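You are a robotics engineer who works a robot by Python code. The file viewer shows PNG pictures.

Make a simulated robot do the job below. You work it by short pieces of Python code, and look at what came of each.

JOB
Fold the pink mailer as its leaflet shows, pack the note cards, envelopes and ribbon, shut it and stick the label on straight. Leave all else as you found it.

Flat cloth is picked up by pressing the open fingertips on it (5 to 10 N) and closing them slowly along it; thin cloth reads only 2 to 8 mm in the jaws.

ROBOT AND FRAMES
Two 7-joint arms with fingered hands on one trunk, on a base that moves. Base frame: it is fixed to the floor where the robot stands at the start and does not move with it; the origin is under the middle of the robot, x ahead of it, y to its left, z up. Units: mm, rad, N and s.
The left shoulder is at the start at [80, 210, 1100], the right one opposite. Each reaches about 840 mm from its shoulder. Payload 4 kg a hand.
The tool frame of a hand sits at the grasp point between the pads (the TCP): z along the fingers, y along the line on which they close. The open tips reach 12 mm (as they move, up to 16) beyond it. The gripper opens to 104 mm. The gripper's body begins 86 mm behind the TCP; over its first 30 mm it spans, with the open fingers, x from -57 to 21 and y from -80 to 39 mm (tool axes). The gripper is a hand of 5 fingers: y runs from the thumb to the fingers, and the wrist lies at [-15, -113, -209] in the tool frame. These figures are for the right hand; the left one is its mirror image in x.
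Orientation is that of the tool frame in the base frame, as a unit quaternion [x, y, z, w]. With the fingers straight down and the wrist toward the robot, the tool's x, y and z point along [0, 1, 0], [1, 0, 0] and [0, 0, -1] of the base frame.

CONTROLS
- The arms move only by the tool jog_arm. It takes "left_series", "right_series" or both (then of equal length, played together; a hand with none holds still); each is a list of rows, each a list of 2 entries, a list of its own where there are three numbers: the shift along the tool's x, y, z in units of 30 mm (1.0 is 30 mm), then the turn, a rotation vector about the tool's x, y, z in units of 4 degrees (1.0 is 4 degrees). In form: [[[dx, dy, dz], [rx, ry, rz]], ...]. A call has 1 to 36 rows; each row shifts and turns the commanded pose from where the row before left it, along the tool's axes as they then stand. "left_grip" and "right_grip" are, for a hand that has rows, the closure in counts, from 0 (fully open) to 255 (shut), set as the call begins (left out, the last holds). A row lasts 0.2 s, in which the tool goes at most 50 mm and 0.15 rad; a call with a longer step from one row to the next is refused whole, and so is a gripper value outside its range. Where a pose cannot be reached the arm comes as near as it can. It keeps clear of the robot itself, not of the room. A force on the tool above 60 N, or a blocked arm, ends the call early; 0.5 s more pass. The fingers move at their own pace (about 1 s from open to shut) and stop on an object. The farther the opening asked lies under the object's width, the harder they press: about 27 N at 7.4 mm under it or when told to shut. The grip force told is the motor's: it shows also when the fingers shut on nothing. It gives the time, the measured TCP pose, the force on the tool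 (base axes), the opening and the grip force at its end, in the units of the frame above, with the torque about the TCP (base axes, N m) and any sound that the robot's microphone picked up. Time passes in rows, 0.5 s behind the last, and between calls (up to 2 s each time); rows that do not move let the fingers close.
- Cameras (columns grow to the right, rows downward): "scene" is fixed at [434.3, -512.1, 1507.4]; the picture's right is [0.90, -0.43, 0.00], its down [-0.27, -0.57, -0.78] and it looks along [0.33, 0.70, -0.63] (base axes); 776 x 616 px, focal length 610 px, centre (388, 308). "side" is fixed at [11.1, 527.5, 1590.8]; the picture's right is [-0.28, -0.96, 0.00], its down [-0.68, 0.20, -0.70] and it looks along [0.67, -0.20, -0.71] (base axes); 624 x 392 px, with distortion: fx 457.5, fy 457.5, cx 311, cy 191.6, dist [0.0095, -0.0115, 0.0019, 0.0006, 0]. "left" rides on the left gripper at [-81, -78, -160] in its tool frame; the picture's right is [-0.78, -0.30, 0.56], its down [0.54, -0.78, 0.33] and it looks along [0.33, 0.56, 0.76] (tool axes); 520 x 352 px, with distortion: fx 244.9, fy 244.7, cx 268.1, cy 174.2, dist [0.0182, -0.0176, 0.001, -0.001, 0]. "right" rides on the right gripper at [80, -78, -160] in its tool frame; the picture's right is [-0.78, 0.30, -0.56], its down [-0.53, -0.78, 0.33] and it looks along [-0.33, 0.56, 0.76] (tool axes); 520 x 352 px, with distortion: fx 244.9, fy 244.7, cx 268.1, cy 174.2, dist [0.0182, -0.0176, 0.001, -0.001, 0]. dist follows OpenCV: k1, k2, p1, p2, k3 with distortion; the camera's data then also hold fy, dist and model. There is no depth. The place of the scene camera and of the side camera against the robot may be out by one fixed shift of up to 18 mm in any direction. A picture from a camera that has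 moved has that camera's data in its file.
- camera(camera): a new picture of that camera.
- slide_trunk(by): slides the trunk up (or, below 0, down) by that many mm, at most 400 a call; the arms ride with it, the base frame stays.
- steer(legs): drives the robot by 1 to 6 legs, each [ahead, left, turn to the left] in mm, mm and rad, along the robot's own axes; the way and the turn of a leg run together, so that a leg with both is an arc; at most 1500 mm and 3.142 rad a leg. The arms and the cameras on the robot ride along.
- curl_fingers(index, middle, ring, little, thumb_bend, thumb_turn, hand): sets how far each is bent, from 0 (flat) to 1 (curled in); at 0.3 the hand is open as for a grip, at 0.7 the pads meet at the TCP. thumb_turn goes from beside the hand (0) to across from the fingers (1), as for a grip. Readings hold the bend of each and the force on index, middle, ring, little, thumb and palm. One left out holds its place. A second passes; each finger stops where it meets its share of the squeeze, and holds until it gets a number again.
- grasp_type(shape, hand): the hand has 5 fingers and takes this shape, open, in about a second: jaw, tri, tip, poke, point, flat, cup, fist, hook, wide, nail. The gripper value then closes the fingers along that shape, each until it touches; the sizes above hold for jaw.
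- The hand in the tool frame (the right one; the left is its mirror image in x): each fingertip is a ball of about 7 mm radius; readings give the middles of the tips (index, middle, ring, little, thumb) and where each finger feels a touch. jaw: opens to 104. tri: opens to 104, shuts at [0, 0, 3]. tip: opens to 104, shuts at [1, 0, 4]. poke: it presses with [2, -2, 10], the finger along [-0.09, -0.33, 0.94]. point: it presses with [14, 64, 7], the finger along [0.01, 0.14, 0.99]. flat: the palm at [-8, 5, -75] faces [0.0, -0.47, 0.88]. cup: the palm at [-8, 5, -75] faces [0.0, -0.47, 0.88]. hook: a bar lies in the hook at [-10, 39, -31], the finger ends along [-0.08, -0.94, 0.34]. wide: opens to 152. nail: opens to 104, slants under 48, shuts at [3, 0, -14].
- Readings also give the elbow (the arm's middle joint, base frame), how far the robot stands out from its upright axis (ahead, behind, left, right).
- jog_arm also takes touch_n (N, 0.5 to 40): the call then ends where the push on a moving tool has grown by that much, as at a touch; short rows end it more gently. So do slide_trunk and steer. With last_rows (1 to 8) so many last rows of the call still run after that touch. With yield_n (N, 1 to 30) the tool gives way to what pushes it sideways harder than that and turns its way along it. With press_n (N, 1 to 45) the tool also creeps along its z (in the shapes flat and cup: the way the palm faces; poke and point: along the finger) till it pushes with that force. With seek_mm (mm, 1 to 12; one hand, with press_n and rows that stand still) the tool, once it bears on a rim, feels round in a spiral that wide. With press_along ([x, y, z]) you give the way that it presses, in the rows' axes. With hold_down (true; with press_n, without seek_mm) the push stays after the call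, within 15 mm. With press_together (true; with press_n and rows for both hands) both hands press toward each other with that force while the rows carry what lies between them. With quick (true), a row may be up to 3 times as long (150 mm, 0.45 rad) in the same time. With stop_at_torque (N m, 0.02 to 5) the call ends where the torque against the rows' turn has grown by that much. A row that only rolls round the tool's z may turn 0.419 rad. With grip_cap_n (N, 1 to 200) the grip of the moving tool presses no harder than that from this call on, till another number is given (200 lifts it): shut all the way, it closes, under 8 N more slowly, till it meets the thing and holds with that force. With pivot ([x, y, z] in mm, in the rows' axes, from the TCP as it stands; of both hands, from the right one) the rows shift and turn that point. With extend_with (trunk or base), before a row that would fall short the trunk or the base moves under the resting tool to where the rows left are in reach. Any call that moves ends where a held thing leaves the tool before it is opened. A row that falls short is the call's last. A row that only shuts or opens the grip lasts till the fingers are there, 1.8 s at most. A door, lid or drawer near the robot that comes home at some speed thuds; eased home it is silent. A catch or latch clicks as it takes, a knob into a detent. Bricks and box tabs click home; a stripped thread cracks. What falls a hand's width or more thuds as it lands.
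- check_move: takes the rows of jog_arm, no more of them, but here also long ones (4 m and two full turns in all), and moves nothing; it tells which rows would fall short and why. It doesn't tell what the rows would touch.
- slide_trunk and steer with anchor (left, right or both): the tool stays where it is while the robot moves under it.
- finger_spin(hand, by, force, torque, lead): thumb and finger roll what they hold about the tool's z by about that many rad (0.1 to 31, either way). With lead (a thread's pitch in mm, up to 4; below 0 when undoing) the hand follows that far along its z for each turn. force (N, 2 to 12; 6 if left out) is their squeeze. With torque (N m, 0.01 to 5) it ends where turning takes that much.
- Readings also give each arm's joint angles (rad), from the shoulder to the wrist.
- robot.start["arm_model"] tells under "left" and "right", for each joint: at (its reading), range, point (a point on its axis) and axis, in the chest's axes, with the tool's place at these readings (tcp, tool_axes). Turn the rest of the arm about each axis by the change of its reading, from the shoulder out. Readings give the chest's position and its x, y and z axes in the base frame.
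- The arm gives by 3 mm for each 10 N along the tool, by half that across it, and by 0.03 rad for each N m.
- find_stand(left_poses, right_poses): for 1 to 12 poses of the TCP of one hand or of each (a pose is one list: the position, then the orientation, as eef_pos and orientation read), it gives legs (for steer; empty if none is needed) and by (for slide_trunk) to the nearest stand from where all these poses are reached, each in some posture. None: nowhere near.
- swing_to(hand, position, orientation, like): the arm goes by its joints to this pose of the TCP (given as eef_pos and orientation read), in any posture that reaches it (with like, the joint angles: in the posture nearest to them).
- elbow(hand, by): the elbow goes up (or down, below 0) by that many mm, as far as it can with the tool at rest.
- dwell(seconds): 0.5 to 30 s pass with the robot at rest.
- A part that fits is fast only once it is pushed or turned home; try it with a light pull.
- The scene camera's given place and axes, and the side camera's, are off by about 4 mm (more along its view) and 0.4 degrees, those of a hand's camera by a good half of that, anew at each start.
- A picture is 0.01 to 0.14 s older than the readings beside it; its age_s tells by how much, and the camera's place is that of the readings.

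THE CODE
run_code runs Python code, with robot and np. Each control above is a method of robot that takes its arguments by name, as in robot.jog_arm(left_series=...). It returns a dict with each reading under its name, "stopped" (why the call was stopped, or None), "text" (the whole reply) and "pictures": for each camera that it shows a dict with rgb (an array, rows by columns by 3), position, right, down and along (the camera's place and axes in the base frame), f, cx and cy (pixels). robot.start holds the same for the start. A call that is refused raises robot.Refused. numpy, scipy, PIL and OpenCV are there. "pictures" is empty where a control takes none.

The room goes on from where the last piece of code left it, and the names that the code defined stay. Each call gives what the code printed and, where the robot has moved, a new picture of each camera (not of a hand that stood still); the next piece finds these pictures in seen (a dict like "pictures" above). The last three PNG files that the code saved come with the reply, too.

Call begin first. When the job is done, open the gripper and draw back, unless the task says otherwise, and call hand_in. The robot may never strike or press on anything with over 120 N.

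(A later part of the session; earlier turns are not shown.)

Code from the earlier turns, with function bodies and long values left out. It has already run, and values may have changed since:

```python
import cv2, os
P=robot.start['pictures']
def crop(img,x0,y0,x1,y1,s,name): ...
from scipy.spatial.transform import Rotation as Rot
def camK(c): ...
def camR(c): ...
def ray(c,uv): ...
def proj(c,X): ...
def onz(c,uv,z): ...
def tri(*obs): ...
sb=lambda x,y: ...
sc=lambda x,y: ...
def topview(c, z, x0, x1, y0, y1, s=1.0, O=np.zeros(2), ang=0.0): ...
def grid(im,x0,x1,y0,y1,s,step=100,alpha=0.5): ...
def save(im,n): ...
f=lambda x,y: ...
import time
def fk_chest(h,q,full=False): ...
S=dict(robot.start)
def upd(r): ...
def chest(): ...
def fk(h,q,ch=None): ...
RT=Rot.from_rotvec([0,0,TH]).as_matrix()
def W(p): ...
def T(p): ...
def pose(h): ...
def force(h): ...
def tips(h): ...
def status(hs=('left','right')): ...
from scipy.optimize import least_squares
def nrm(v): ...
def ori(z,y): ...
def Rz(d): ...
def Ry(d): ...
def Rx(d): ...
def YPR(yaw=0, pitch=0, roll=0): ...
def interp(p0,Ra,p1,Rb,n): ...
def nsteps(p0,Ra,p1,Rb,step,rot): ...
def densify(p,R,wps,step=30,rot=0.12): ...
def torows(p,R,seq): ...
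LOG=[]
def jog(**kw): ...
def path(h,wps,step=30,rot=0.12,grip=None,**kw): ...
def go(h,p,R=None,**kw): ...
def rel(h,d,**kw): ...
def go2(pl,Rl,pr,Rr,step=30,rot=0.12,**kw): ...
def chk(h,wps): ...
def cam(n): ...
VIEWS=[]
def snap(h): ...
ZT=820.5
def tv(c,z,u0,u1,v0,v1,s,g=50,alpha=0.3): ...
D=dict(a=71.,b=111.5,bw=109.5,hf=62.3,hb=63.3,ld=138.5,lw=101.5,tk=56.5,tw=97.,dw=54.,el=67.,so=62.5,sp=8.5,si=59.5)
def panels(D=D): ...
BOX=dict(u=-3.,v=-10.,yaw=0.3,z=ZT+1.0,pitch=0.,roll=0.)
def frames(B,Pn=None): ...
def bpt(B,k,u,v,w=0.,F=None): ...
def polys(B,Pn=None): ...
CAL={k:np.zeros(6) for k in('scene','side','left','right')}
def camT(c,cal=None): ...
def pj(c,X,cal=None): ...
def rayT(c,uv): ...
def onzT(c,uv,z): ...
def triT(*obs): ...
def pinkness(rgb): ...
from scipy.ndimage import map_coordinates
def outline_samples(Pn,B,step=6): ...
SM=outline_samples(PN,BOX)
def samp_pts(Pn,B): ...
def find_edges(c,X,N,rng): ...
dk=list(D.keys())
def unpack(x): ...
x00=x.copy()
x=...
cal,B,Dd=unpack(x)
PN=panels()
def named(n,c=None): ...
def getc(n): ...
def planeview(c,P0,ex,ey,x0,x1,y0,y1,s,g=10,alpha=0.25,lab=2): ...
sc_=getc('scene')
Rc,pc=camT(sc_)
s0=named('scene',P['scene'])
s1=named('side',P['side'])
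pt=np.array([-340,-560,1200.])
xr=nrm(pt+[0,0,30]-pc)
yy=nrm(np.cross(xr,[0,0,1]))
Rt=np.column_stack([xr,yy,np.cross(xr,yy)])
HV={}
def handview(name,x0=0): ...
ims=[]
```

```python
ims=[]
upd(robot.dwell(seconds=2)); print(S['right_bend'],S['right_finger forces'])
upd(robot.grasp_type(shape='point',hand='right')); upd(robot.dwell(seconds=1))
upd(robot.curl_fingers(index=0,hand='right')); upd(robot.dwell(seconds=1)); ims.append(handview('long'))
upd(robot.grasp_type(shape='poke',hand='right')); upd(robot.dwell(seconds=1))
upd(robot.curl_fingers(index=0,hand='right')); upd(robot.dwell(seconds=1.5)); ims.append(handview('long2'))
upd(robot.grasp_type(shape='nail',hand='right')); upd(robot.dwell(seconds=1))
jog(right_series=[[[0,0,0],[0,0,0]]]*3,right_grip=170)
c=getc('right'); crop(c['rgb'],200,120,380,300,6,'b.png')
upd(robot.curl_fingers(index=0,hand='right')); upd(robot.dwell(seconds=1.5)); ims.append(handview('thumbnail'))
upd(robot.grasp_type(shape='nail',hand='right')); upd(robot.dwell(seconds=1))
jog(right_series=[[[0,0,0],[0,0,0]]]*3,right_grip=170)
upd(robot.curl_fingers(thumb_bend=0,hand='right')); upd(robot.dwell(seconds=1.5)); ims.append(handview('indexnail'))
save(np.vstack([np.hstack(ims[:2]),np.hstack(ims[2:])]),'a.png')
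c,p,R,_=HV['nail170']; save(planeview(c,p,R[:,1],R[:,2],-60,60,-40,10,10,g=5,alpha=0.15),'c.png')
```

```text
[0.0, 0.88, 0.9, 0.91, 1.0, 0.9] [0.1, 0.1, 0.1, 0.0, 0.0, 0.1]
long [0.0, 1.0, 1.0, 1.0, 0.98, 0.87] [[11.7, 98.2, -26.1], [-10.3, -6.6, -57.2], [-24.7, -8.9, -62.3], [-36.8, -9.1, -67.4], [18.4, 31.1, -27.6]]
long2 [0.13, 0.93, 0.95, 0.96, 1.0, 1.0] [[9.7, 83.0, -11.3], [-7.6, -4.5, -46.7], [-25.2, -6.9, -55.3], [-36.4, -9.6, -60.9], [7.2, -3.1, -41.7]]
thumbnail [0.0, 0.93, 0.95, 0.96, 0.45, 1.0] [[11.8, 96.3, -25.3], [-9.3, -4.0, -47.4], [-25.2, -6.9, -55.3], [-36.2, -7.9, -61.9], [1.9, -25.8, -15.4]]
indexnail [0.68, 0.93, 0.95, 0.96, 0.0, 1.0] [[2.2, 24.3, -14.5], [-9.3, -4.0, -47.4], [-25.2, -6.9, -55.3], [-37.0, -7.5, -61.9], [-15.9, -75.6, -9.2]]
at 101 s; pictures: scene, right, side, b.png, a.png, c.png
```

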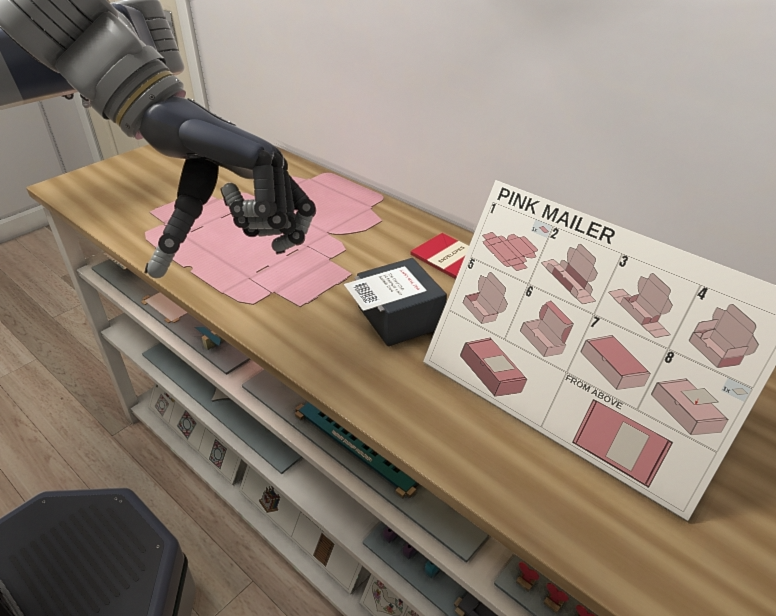

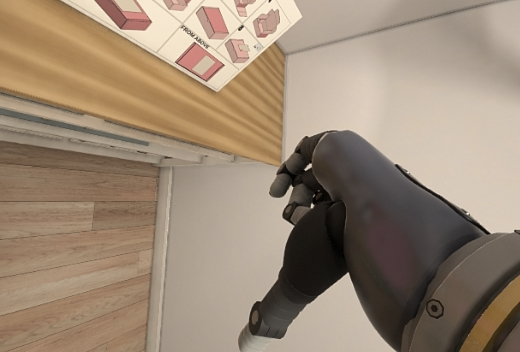

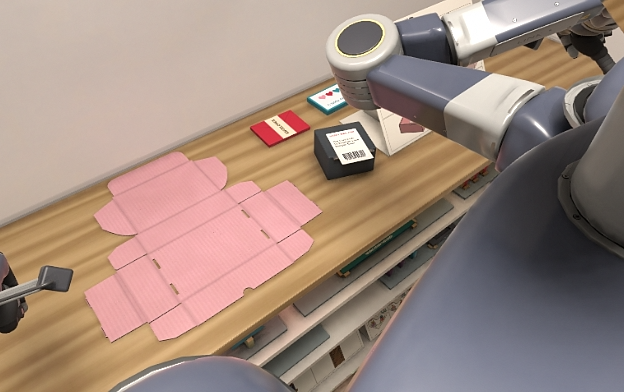

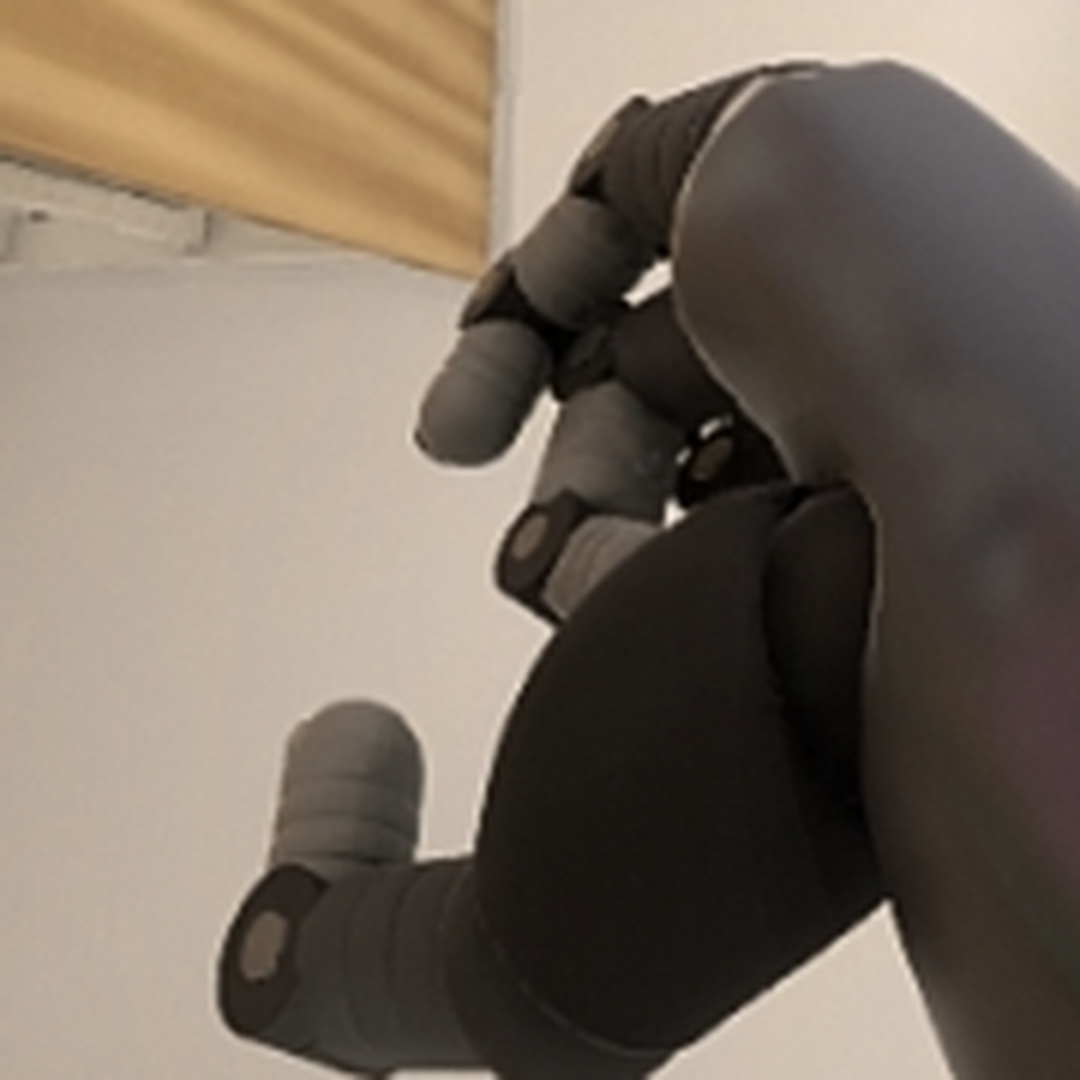

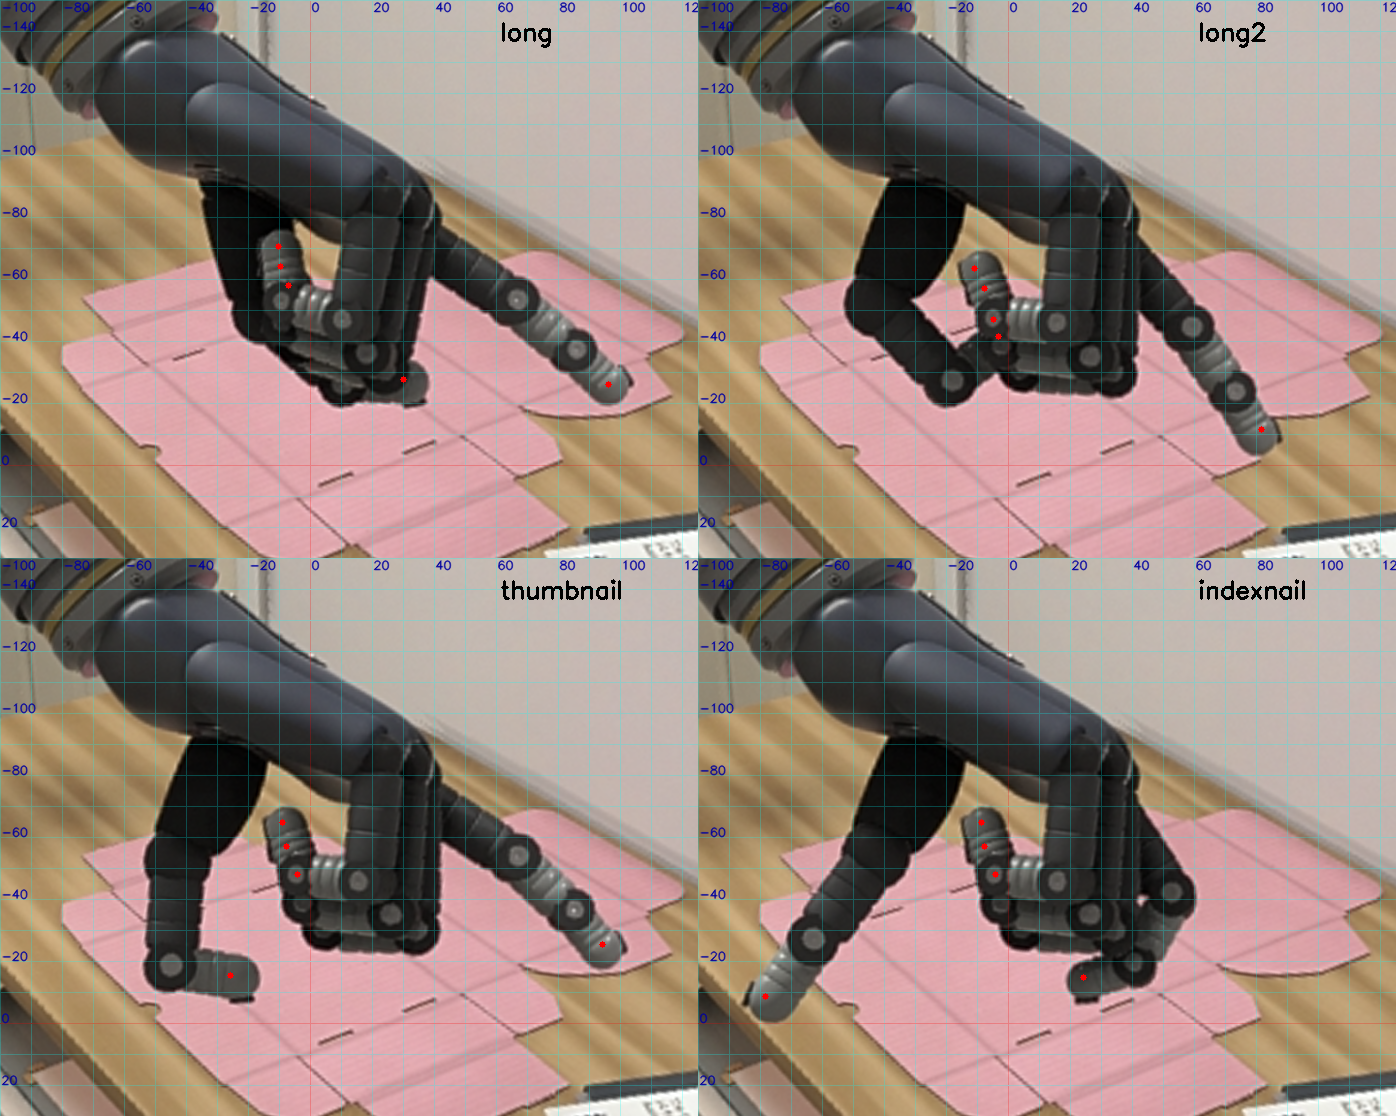

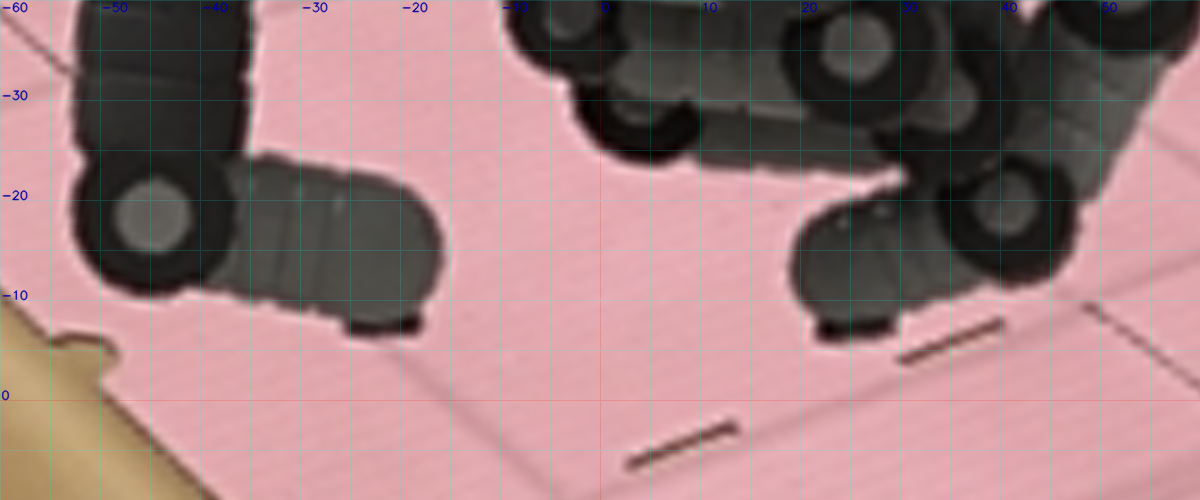

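```python
CURL={'mid':[(-11,33,-79),(-11,34,-30),(-10,3,-30),(-9,-4,-47)],'ring':[(-30,28,-80),(-29,26,-34),(-27,-3,-37),(-25,-7,-55)],'lit':[(-47,20,-82),(-44,15,-45),(-40,-5,-47),(-37,-8,-61)]}
CURL1={'mid':[(-11,33,-79),(-11,26,-30),(-10,-3,-38),(-10,-7,-57)],'ring':[(-30,28,-80),(-29,18,-35),(-27,-8,-45),(-25,-9,-63)],'lit':[(-47,20,-82),(-44,10,-46),(-40,-9,-52),(-37,-10,-67)]}
IDX={'long':[(10,28,-79),(11,66,-53),(12,86,-37),(12,97.5,-25.5)],'point':[(10,28,-79),(12,45,-34),(13,53,-10),(13.5,58.6,2.7)],'poke':[(10,28,-79),(6,18,-34),(3,7,-11),(2,1,3.3)],
     'nail':[(10,28,-79),(6,52,-42),(4,41,-19),(2,24,-14)],'open':[(10,28,-79),(5,46,-35),(2,54,-11),(0.3,58.7,2)]}
THB={'poke':[(0,-27,-90),(3,-42,-50),(5,-18,-26),(7,-3,-42)],'nail':[(0,-27,-90),(0,-44,-53),(1,-45,-18),(2,-25,-15)],'open':[(0,-27,-90),(0,-40,-50),(0,-50,-16),(0.3,-58.5,2.4)],'point':[(3,-27,-90),(10,-15,-45),(15,10,-27),(18,31,-27)]}
JAW={'idx':[(10,28,-79),(8,55,-42),(7,60,-14),(6,59,3.5)],'mid':[(-11,33,-79),(-11,68,-42),(-11,68,-12),(-11,58.5,3.5)],'ring':[(-30,28,-80),(-29,58,-43),(-28,62,-16),(-27,59.5,0)],'lit':[(-47,20,-82),(-46,40,-49),(-44,51,-30),(-43,57,-19)],'thb':THB['open']}
SH={'long':dict(CURL1,idx=IDX['long'],thb=THB['point']),'long2':dict(CURL,idx=IDX['long'],thb=THB['poke']),'point':dict(CURL1,idx=IDX['point'],thb=THB['point']),'poke':dict(CURL,idx=IDX['poke'],thb=THB['poke']),
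    'thumbnail':dict(CURL,idx=IDX['long'],thb=THB['nail']),'nail':dict(CURL,idx=IDX['nail'],thb=THB['nail']),'tip':dict(CURL,idx=IDX['open'],thb=THB['open']),'jaw':JAW}
def spheres(shape,h):
    out=[]
    def cap(a,b,r0,r1,n):
        a=np.array(a,float);b=np.array(b,float);k=max(2,int(np.linalg.norm(b-a)/(0.6*min(r0,r1)))+1)
        for t in np.linspace(0,1,k): out.append((*(a+(b-a)*t),r0+(r1-r0)*t,n))
    for f,J in (SH[shape] if isinstance(shape,str) else shape).items():
        rr=[14,10,8.5,8] if f=='thb' else [9,8,7.3,7]
        for i in range(3): cap(J[i],J[i+1],rr[i],rr[i+1],f+str(i))
    for x0,x1 in((5,8),(-15,-11),(-30,-29),(-36,-45)): cap((x0,-45,-115),(x1,18,-86),21,14,'palm')
    cap((-15,-62,-141),(-15,-90,-178),34,42,'flange'); cap((-15,-113,-209),(-15,-113,-210),60,60,'wrist')
    cap((84,-85,-169),(84,-85,-170),28,28,'cam'); cap((20,-90,-175),(84,-85,-169),10,10,'cam')
    A=np.array([o[:4] for o in out]); 
    if h=='left': A[:,0]*=-1
    return A,[o[4] for o in out]
def mir(h,v): v=np.array(v,float); return v*[-1,1,1] if h=='left' else v
def polydist(X,poly):
    a=poly; b=np.roll(a,-1,0); d=b-a
    t=np.clip(((X[:,None,:2]-a)*d).sum(-1)/(d*d).sum(-1),0,1); q=np.linalg.norm(X[:,None,:2]-(a+t[...,None]*d),axis=-1).min(1)
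    y=X[:,None,1]; cond=(a[:,1]>y)!=(b[:,1]>y); xi=a[:,0]+(y-a[:,1])*d[:,0]/np.where(d[:,1]==0,1e-9,d[:,1])
    ins=(cond&(X[:,None,0]<xi)).sum(1)%2==1
    return np.hypot(np.where(ins,0,q),X[:,2])
def clear(h,shape,p,R,B=None,other=None,thr=8,skip=()):
    A,nm=spheres(shape,h); X=p+A[:,:3]@R.T; r=A[:,3]; out={}
    def add(k,d):
        d=np.where([n in skip for n in nm],1e3,d); i=int(np.argmin(d))
        if d[i]<thr: out[k]=(nm[i],round(float(d[i]),1))
    add('table',np.where(X[:,0]>-190-r,X[:,2]-r-ZT,1e3)); add('wall',335-X[:,0]-r)
    if B is not None:
        F=frames(B)
        for k in PN: add(k,polydist((X-F[k][1])@F[k][0],np.array(PN[k][3],float))-r-0.9)
    if other is not None:
        oh,osh,op,oR=other; A2,n2=spheres(osh,oh); X2=op+A2[:,:3]@oR.T
        dd=(np.linalg.norm(X[:,None]-X2[None],axis=-1)-r[:,None]-A2[None,:,3]); i,j=np.unravel_index(np.argmin(dd),dd.shape)
        if dd[i,j]<thr+20: out['other']=(nm[i],n2[j],round(float(dd[i,j]),1))
    return out
def at(X,R,tip): return np.array(X,float)-R@np.array(tip,float)
def BX(u,v,z): return Rz(BOX['yaw'])@np.array([u,v,0.])+np.array([BOX['u'],BOX['v'],ZT+z])
def toB(X): return Rz(-BOX['yaw'])@(np.array(X)-np.array([BOX['u'],BOX['v'],ZT]))
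def dwell(s=0.5): return upd(robot.dwell(seconds=s))
CUR={}
def shape(h,name):
    base={'long':'point','long2':'poke','thumbnail':'nail'}.get(name,name)
    upd(robot.grasp_type(shape=base,hand=h)); dwell(1.2)
    if name in('thumbnail','nail'): jog(**{h+'_series':[[[0,0,0],[0,0,0]]]*3,h+'_grip':170})
    if name in('long','long2','thumbnail'): upd(robot.curl_fingers(index=0,hand=h)); dwell(2.5)
    CUR[h]=name
def fine(h,p,R=None,n=2,tol=0.7):
    for i in range(n):
        q,Q=pose(h)
        if np.linalg.norm(q-p)<tol and (R is None or Rot.from_matrix(Q.T@R).magnitude()<0.008): break
        go(h,p,R)
path('right',[([-200,-400,1200],YPR(0,0)),([-130,-80,1000],YPR(0,0))],step=40)
shape('right','thumbnail'); shape('left','point')
RL=YPR(-75,-10); tl=np.array(S['left_fingertips'][0]); pl=at(BX(-15,45,9),RL,tl)
RR=YPR(0,0); tr=np.array(S['right_fingertips'][4]); pr=at(BX(-146,-50,9),RR,tr)
print(clear('left','point',pl,RL,BOX,('right','thumbnail',pr,RR)),clear('right','thumbnail',pr,RR,BOX))
print(chk('left',[(pl+[0,0,60],RL),(pl,RL)]))
go('left',pl+[0,0,25],RL,step=25); fine('left',pl+[0,0,15],RL)
go('right',pr+[0,0,25],RR,step=25); fine('right',pr+[0,0,15],RR); status()
```

```text
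{'table': ('idx2', 1.3), 'base': ('idx2', -0.6)} {'table': ('thb2', 1.0), 'front': ('thb2', 5.5)}
every row is in reach
left fingertips at the last pose, as now bent (base frame): [[596.0, 583.0, 829.0], [581.0, 640.0, 899.0], [592.0, 651.0, 906.0], [602.0, 657.0, 910.0], [579.0, 598.0, 863.0]]
left p [-16.5  93.5 855.8] z [-0.04  0.17 -0.98] y [ 0.25 -0.95 -0.18] F [-0.3  0.3 -0.4] ff [0.0, 0.0, 0.1, 0.1, 0.0, 0.0] w 0.0 q [ 0.27  0.96 -1.08  0.76  1.22 -1.15 -1.04]
right p [-121.   -64.   829.1] z [-0.01  0.01 -1.  ] y [ 1.   -0.   -0.01] F [-0.3  0.3 -0.5] ff [0.1, 0.0, 0.0, 0.0, 0.0, 0.1] w 106.9 q [-1.35  1.04  2.05  1.53 -0.53 -0.6  -0.75]
t 123.7 stopped None
at 124 s; pictures: scene, right, left, side
```

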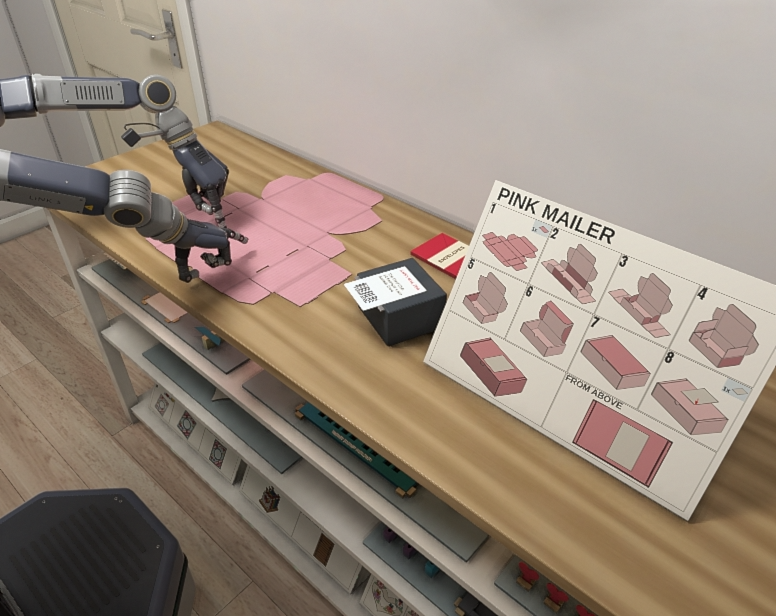

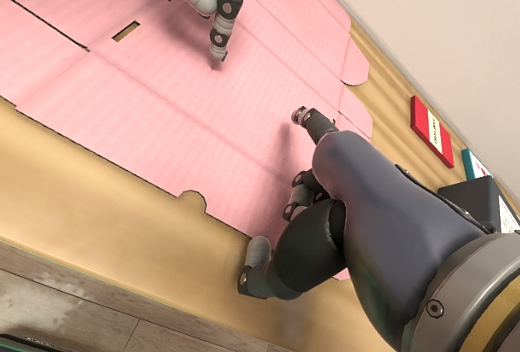

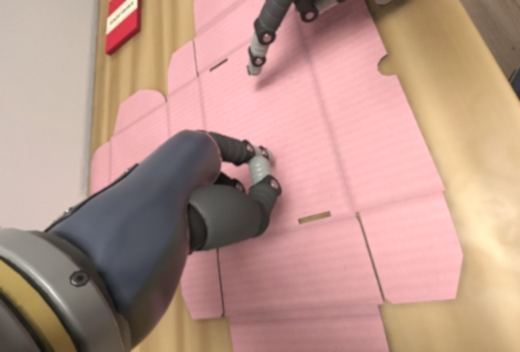

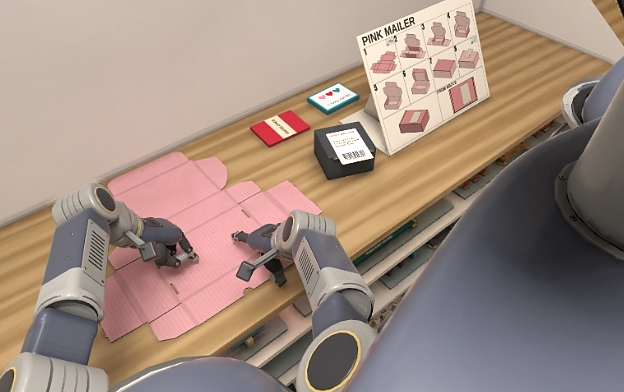

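```python
Z0=[[0,0,0],[0,0,0]]
def touchdown(h,depth=30,n=1.5,step=3):
    r=rel(h,[0,0,-depth],step=step,touch_n=n); return r
def hold(h,N,rows=4):
    p,R=pose(h); d=R.T@np.array([0,0,-1.])
    return jog(**{h+'_series':[Z0]*rows},press_n=N,press_along=list(map(float,d)),hold_down=True)
def touches(h):
    p,R=pose(h); t=S.get(h+'_touch')
    return t
def rep(h,f=None):
    t=tips(h); print(h,'idx',toB(t[0]).round(1),'thb',toB(t[4]).round(1),'F',force(h).round(1),'ff',S[h+'_finger forces'],'touch',S.get(h+'_touch'))
_upd=upd
def upd(r):
    for k in('left_touch','right_touch'): S.pop(k,None)
    return _upd(r)
touchdown('left'); rep('left'); hold('left',9); rep('left')
touchdown('right'); rep('right'); print(LOG[-1])
```

```text
STOPPED stopped in row 6 (left hand): the force on the tool changed by as much as was asked; the commanded pose now lies on the row's line, as far along as the tool got
left idx [-13.1  44.3   9.1] thb [-22.2  66.7  41.4] F [ 0.5 -0.5  0.3] ff [0.1, 0.0, 0.0, 0.0, 0.0, 0.1] touch None
left idx [-12.5  40.9   7.3] thb [-22.6  67.6  39.7] F [0.3 1.9 9.4] ff [9.0, 0.0, 0.0, 0.1, 0.1, 0.0] touch [[-14.1, 68.7, 5.1], None, None, None, None]
STOPPED stopped in row 7 (right hand): the force on the tool changed by as much as was asked; the commanded pose now lies on the row's line, as far along as the tool got
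right idx [-25.8 -40.4  17.6] thb [-146.5  -48.5    8.1] F [-0.  -0.3  0.2] ff [0.0, 0.1, 0.0, 0.0, 0.9, 0.1] touch [None, None, None, None, [2.3, -26.9, -6.7]]
t: 128.4
left_eef_pos: [572.8, 639.2, 838.4]
left_orientation: [0.944, 0.32, -0.024, -0.073]
left_contact_force: [0.8, 0.2, 9.3]
left_still pressing with: 9
left_ft_torque: [-0.54, -0.28, 0.03]
left_gripper_width: 0.0
left_finger_force: 0.1
left_shape: point
left_bend: [0.29, 1.0, 1.0, 1.0, 0.98, 0.87]
left_finger forces: [8.8, 0.0, 0.0, 0.1, 0.1, 0.1]
left_fingertips: [[-14.0, 62.9, -0.4], [10.0, -7.6, -57.9], [24.7, -10.1, -62.5], [36.9, -10.3, -66.8], [-17.4, 31.3, -27.0]]
left_touch: [[-13.4, 68.6, 4.9], -, -, -, -]
left_joint angles: [0.25, 0.934, -1.052, 0.688, 1.241, -1.108, -1.112]
left_elbow: [235.9, 714.7, 1113.0]
right_eef_pos: [533.1, 453.1, 813.4]
right_orientation: [0.557, 0.83, -0.001, -0.004]
right_contact_force: [0.1, -0.3, 0.2]
right_ft_torque: [-0.01, 0.01, 0.02]
right_gripper_width: 106.9
right_finger_force: 0.9
right_shape: fingers
right_bend: [0.0, 0.93, 0.95, 0.96, 0.45, 1.0]
right_finger forces: [0.0, 0.1, 0.0, 0.0, 0.9, 0.1]
right_fingertips: [[10.9, 95.8, -25.2], [-9.3, -4.0, -47.4], [-25.2, -6.9, -55.3], [-35.5, -7.8, -61.3], [1.4, -24.8, -15.0]]
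right_touch: [-, -, -, -, [2.3, -26.9, -6.7]]
right_joint angles: [-1.346, 1.0, 2.054, 1.485, -0.501, -0.574, -0.745]
right_elbow: [157.9, 419.2, 1141.3]
right joints allow a turn about the tool's z of: [0.349, -2.967]
trunk travel left (down, up): [-673.0, 167.0]
robot x, y, heading: [65.9, 329.8, 0.399]
stands out: [655.0, 270.0, 360.0, 292.0]
chest position: [69.2, 332.7, 1298.5]
chest axes: [[0.9232, 0.3844, -0.0016], [-0.3844, 0.9232, -0.0008], [0.0011, 0.0014, 1.0]]
stopped in row 7 (right hand): the force on the tool changed by as much as was asked; the commanded pose now lies on the row's line, as far along as the tool got
at 128 s; pictures: scene, right, left, side
```

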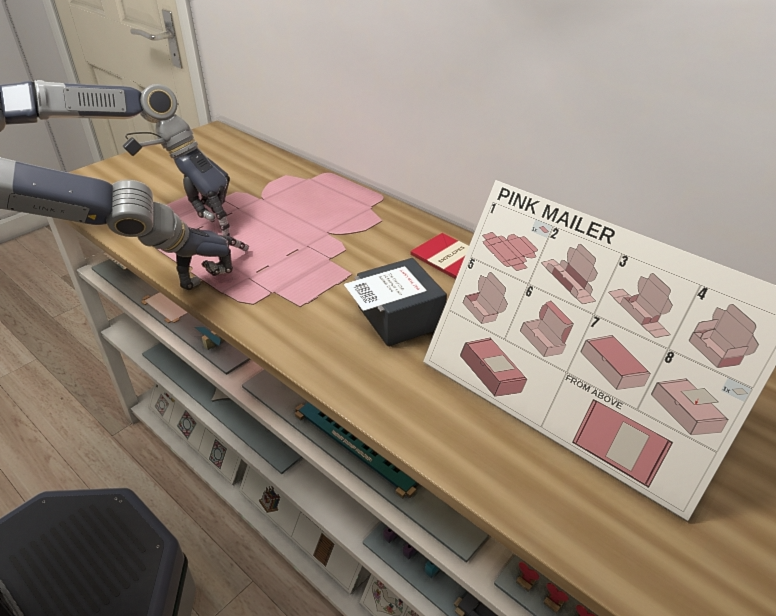

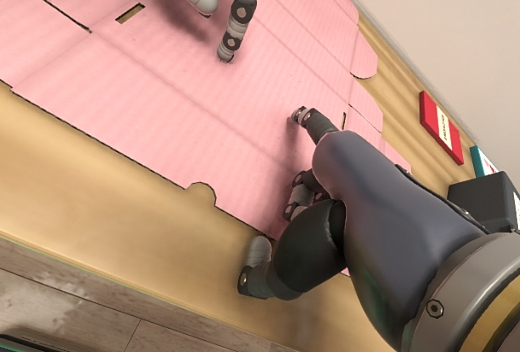

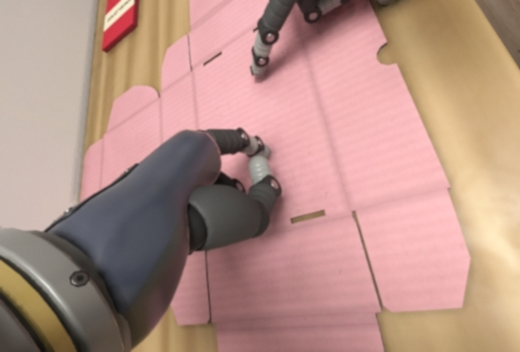

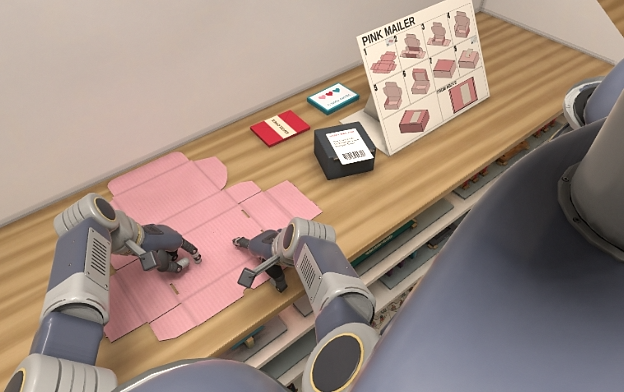

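```python
rel('right',[0,0,-0.7]); rep('right')
for i in range(8):
    rel('right',[2,0,0]); rep('right')
    if force('right')[0]<-4: break
c=getc('right'); crop(c['rgb'],160,160,340,320,6,'a.png')
```

```text
right idx [-25.8 -41.2  16.3] thb [-147.9  -48.3    6.8] F [-0.9 -0.1  4. ] ff [0.1, 0.0, 0.0, 0.0, 3.1, 0.0] touch [None, None, None, None, [4.1, -26.6, -9.0]]
right idx [-23.  -40.4  15.5] thb [-145.1  -47.5    6. ] F [-0.7  0.4  3.1] ff [0.0, 0.0, 0.0, 0.0, 2.6, 0.0] touch [None, None, None, None, [4.2, -27.8, -7.4]]
right idx [-21.5 -39.9  16.5] thb [-143.1  -48.6    6.8] F [-2.4  0.2  2.8] ff [0.0, 0.0, 0.0, 0.0, 3.5, 0.1] touch [None, None, None, None, [4.3, -28.3, -7.4]]
right idx [-19.2 -40.3  15.9] thb [-141.   -47.8    7. ] F [-0.7 -0.   2.6] ff [0.0, 0.0, 0.0, 0.1, 3.6, 0.0] touch [None, None, None, None, [3.2, -27.9, -7.9]]
right idx [-18.  -39.6  15.3] thb [-141.4  -47.     6.1] F [-3.   0.5  4.6] ff [0.0, 0.0, 0.1, 0.1, 4.5, 0.0] touch [None, None, None, None, [1.5, -25.7, -7.1]]
right idx [-17.4 -40.5  15.5] thb [-140.8  -49.     5.5] F [-3.6 -0.5  4.7] ff [0.0, 0.0, 0.1, 0.0, 6.9, 0.0] touch [None, None, None, None, [-0.6, -25.1, -8.3]]
right idx [-15.7 -39.7  16.9] thb [-139.8  -47.6    7.4] F [-5.8 -0.1  6.1] ff [0.0, 0.1, 0.0, 0.0, 8.8, 0.0] touch [None, None, None, None, [-0.2, -25.1, -7.6]]
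at 133 s; pictures: scene, right, side, a.png
```

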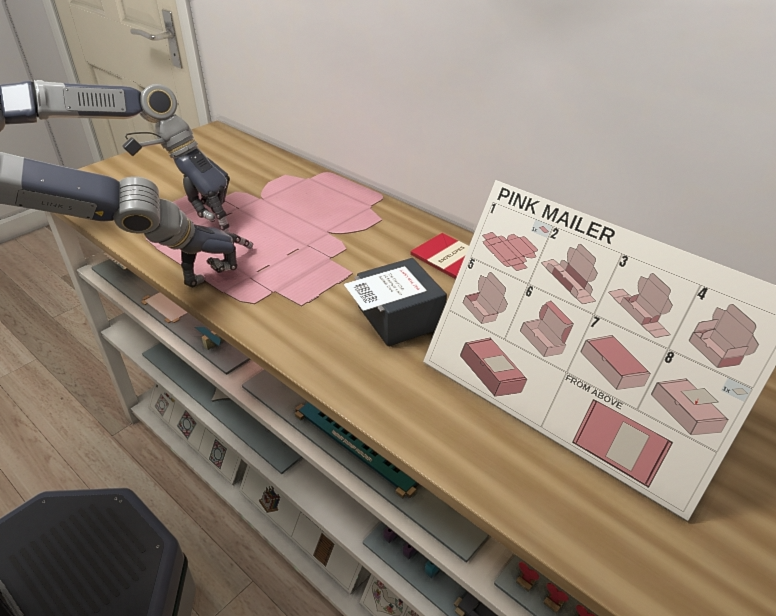

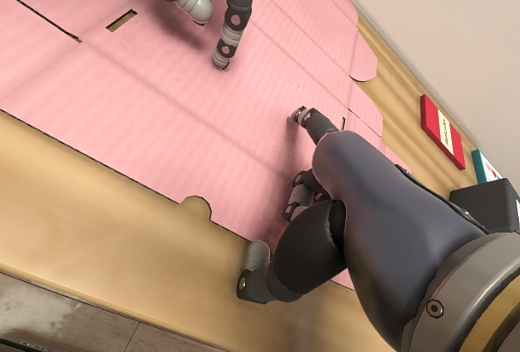

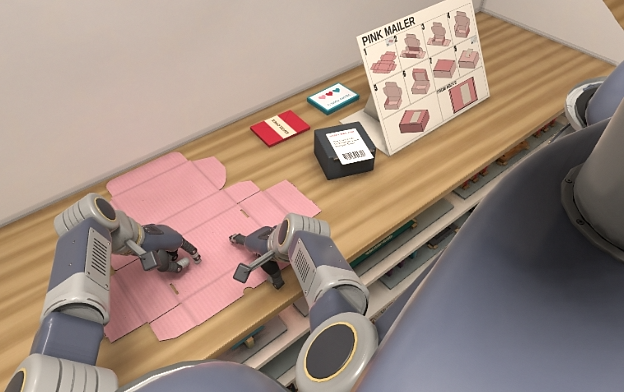

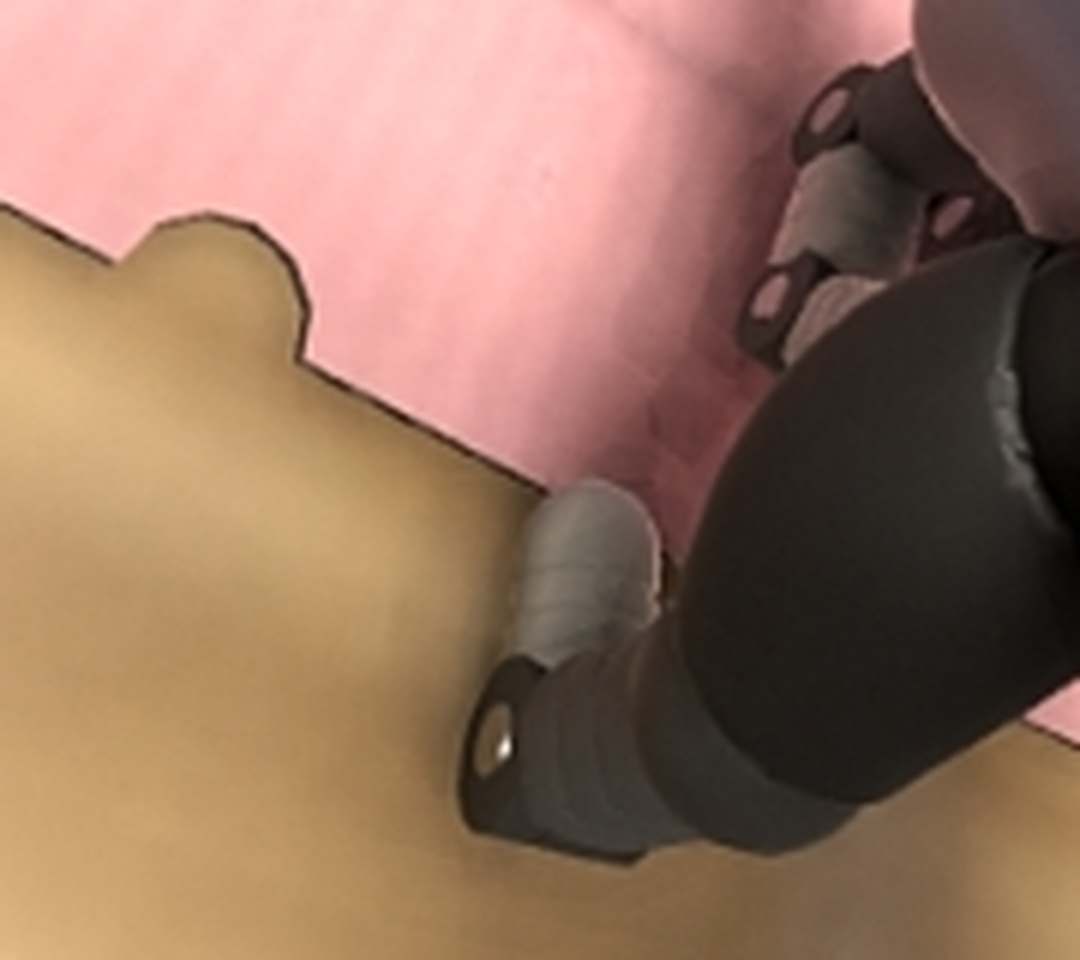

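```python
for d in ([0,0,2],[0.3,0,2],[0.3,0,2],[0.5,0,3],[0.7,0,3]):
    rel('right',d); rep('right')
c=getc('right'); crop(c['rgb'],160,160,340,320,6,'a.png')
```

```text
right idx [-14.3 -40.7  16.5] thb [-138.4  -48.6    6.7] F [-4.9 -0.8  1.7] ff [0.0, 0.0, 0.0, 0.0, 5.6, 0.0] touch [None, None, None, None, [-2.0, -23.3, -8.0]]
right idx [-13.  -40.4  17.1] thb [-136.9  -49.3    7.1] F [-2.6 -0.6 -0.9] ff [0.0, 0.1, 0.0, 0.0, 3.3, 0.1] touch [None, None, None, None, [-2.6, -22.5, -7.5]]
right idx [-12.8 -41.7  19.2] thb [-137.4  -48.3    9. ] F [-2.1 -0.2 -0.8] ff [0.0, 0.1, 0.0, 0.0, 2.8, 0.1] touch [None, None, None, None, [-3.4, -23.0, -7.0]]
right idx [-12.6 -40.4  25. ] thb [-134.1  -47.9   14.4] F [ 0.3 -0.1  0.7] ff [0.1, 0.0, 0.0, 0.0, 0.0, 0.0] touch None
right idx [-10.4 -40.7  26.8] thb [-131.   -47.4   16.5] F [-0.1 -1.   0.2] ff [0.1, 0.0, 0.0, 0.0, 0.0, 0.1] touch None
at 135 s; pictures: scene, right, left, side, a.png
```

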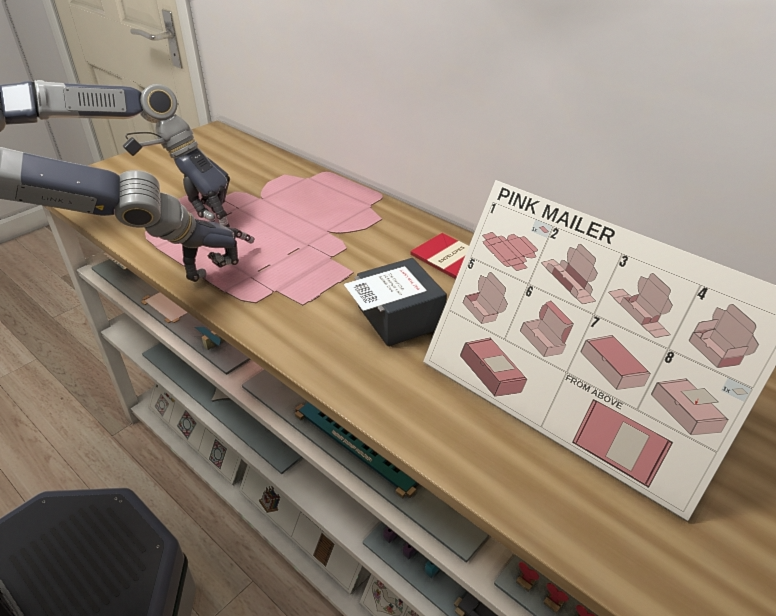

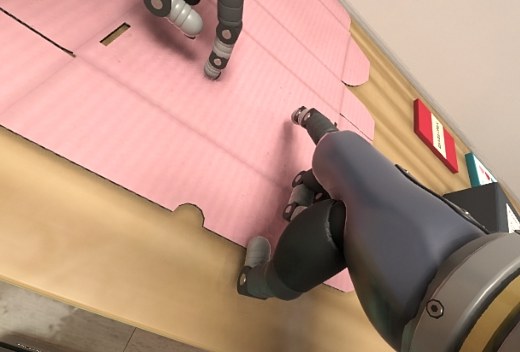

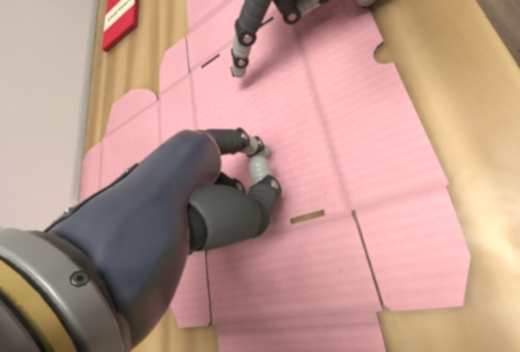

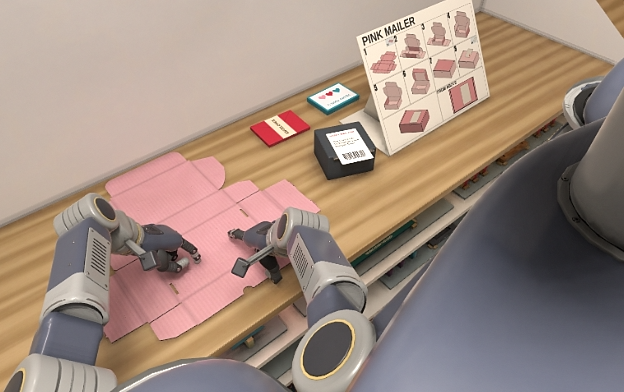

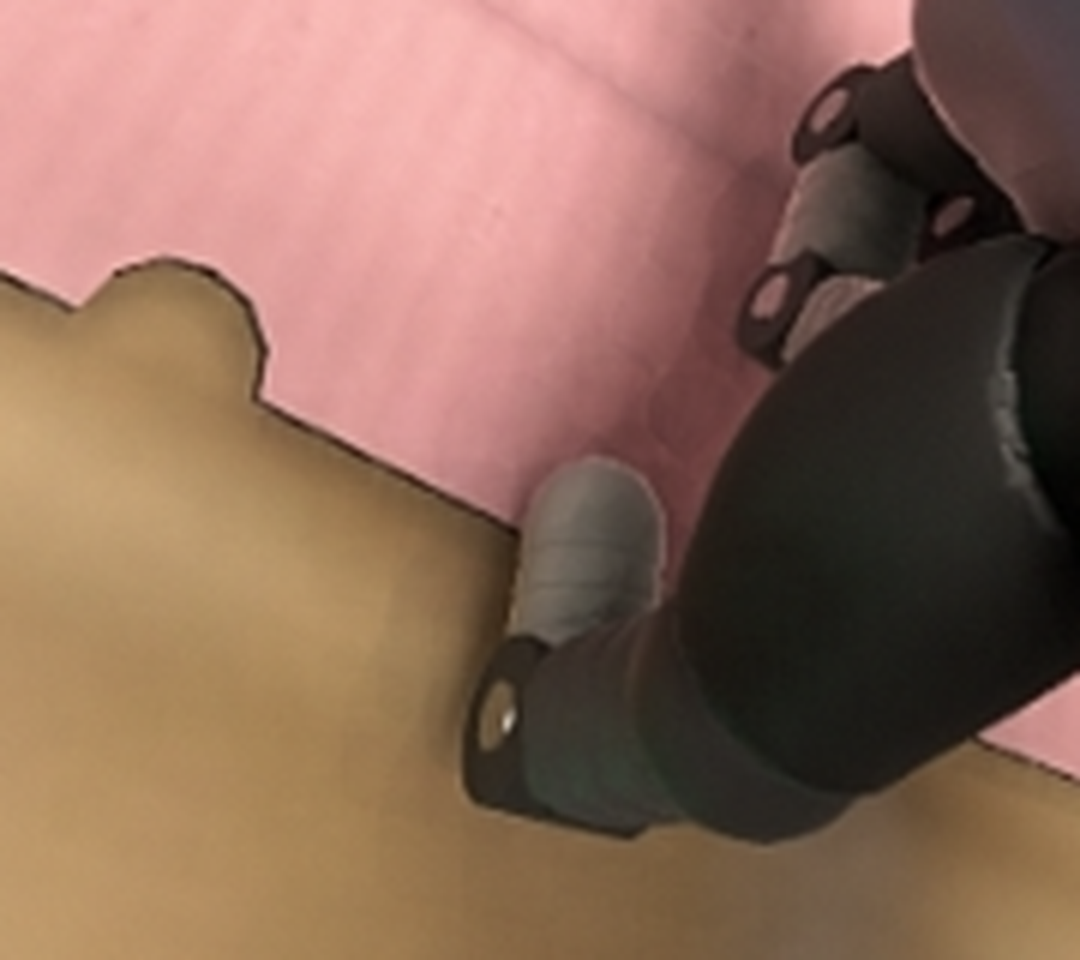

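```python
def armpts(h):
    c,Rc=chest(); p,R,pts,axs=fk_chest(h,S[h+'_joint angles'],True)
    return np.array([T(c+Rc@x) for x in pts])
def robot_spheres():
    out=[]
    for h in('left','right'):
        p,R=pose(h); A,nm=spheres(CUR.get(h,'jaw'),h); keep=[i for i,n in enumerate(nm)]
        X=p+A[:,:3]@R.T; out.append((h,X,A[:,3]+2,nm))
        a=armpts(h); Y=[];r=[]
        for i,j,rr in((1,3,62),(3,5,55)):
            for t in np.linspace(0,1,12): Y.append(a[i]+(a[j]-a[i])*t); r.append(rr)
        out.append((h+'arm',np.array(Y),np.array(r,float),['arm']*len(r)))
    return out
def classify(c,RS):
    rgb=c['rgb']; x=cv2.GaussianBlur(rgb,(0,0),0.6).astype(np.float32)+3; R_,G_,B_=x[...,0],x[...,1],x[...,2]
    pink=(pinkness(x-3)>0.06)&(G_/R_>0.42)&(R_>70)
    wood=((G_-B_)/R_>0.13)&(R_>70)
    unk=np.zeros(pink.shape,np.uint8); Rc,p=camT(c)
    for nme,X,r,nm in RS:
        Y=(X-p)@Rc.T; uv=pj(c,X)
        for y,q,rr,n in zip(Y,uv,r,nm):
            if nme.startswith(c['name']) and n in('cam','wrist','arm'): continue
            if y[2]>20 and (y[0]**2+y[1]**2)<3*y[2]**2: cv2.circle(unk,(int(q[0]),int(q[1])),int(c['f']*rr*np.linalg.norm(y)/y[2]**2+2),1,-1)
    lab=np.where(pink,1,np.where(wood,-1,np.where((unk>0)|(R_<110),0,-1))).astype(np.float32)
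    return lab
def dens(p,n=4):
    q=np.roll(p,-1,0); return (p[:,None]+(q-p)[:,None]*np.arange(n)[None,:,None]/n).reshape(-1,3)
def render(c,pl,box):
    x0,y0,x1,y1=box; im=np.zeros(((y1-y0)*2,(x1-x0)*2),np.uint8)
    ks=list(pl); al=np.vstack([pl[k] for k in ks]); uv=np.clip(pj(c,al),-1500,2500); i=0
    for k in ks:
        n=len(pl[k]); cv2.fillPoly(im,[np.int32(((uv[i:i+n]-[x0,y0])*2+0.5)*16)],255,cv2.LINE_8,4); i+=n
    return cv2.resize(im,(x1-x0,y1-y0),interpolation=cv2.INTER_AREA).astype(np.float32)/255
def grab(names=('scene','side','left','right')): return [getc(n) for n in names]
def fit(keys,cs=None,B0=None,steps=(8,4,2,1,0.5,0.25),verbose=True,scan=None):
    cs=cs or grab(); B=dict(B0 or BOX); RS=robot_spheres(); data=[]
    for c in cs:
        lab=classify(c,RS); H,Wd=lab.shape
        if c['name'] in('scene','side'):
            cor=np.array([[B['u']+a,B['v']+b,ZT+z] for a in(-160,340) for b in(-260,260) for z in(0,200)]); uv=pj(c,cor)
            box=(int(max(0,uv[:,0].min())),int(max(0,uv[:,1].min())),int(min(Wd,uv[:,0].max())),int(min(H,uv[:,1].max()))); w=1.
        else: box=(0,0,Wd,H); w=0.4
        data.append((c,lab[box[1]:box[3],box[0]:box[2]]*w,box))
    def cost(B):
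        pl=polys(B); return -sum(float((render(c,pl,box)*l).sum()) for c,l,box in data)
    best=cost(B)
    for k,rng in (scan or {}).items():
        for a in rng:
            B2=dict(B);B2[k]=float(a);c2=cost(B2)
            if c2<best-1: best,B=c2,B2
    sc={'yaw':0.35,'pitch':0.35,'roll':0.35,'u':1,'v':1,'z':1,'back':0.5,'lid':0.6}
    for st in steps:
        for it in range(8):
            imp=False
            for k in keys:
                kk=k if isinstance(k,dict) else {k:1}
                for sg in(1,-1):
                    ok=False
                    while True:
                        B2=dict(B)
                        for a,m in kk.items(): B2[a]+=sg*st*m*sc.get(list(kk)[0],1.5)
                        c2=cost(B2)
                        if c2<best-0.3: best,B,imp,ok=c2,B2,True,True
                        else: break
                    if ok: break
            if not imp: break
    if verbose: print({k:round(float(v),1) for k,v in B.items() if abs(v)>1e-6})
    global LASTC; LASTC=cs
    return B
def overlay(c,B,box=None,s=3,lines=True,extra=None):
    H,Wd=c['rgb'].shape[:2]; pl=polys(B)
    if box is None:
        if c['name'] in('scene','side'):
            uv=pj(c,np.vstack(list(pl.values()))); m=(uv.min(0)+uv.max(0))/2; w=max((uv.max(0)-uv.min(0))*[1,1.4])*0.5+15; 
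            box=(m[0]-w,m[1]-w/1.4,m[0]+w,m[1]+w/1.4); s=700/(2*w)
        else: box=(13.5,0,506.5,352); s=700/493
    M=np.float32([[s,0,-box[0]*s+(s-1)/2],[0,s,-box[1]*s+(s-1)/2]]); im=cv2.warpAffine(c['rgb'],M,(int(round((box[2]-box[0])*s)),int(round((box[3]-box[1])*s))),flags=cv2.INTER_CUBIC)
    if lines:
        o=im.copy()
        for k,p in pl.items():
            uv=np.clip(pj(c,dens(p)),-1500,2500); cv2.polylines(o,[np.int32((uv*s+M[:,2])*16)],True,(0,90,255),1,cv2.LINE_AA,4)
        im=cv2.addWeighted(o,0.6,im,0.4,0)
    for X in (extra if extra is not None else []):
        q=pj(c,X)[0]*s+M[:,2]; cv2.circle(im,(int(q[0]),int(q[1])),3,(0,255,0),-1)
    return im
def show(B=None,cs=None,name='a.png',lines=True):
    B=B or BOX; cs=cs or LASTC; ims=[cv2.resize(overlay(c,B,lines=lines),(700,500)) for c in cs]
    while len(ims)%2: ims.append(np.zeros_like(ims[0]))
    save(np.vstack([np.hstack(ims[i:i+2]) for i in range(0,len(ims),2)]),name)
rel('right',[-10,0,40])
t0=time.time(); BOX=fit(['u','v','yaw']); print(time.time()-t0); show()
for c in LASTC[:2]:
    print([onzT(c,p,ZT).round(1) for p in ([(27,188),(250,357),(590,612)] if c['name']=='scene' else [(140,391),(400,215),(618,70)])])
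save(planeview(LASTC[3],np.array([0,0,ZT]),[0,-1,0],[-1,0,0],-200,200,80,260,3.5),'b.png')
```

```text
{'u': 1.2, 'v': -8.1, 'yaw': 1.6, 'z': 821.5}
3.2150936126708984
[array([-201.5,  532.8,  820.5]), array([-203.7, -293.3,  820.5]), array([-202.7, -888.4,  820.5])]
[array([-180.6,  227.9,  820.5]), array([-180.9, -383.9,  820.5]), array([ -186.1, -1375.2,   820.5])]
at 136 s; pictures: scene, right, side, a.png, b.png
```

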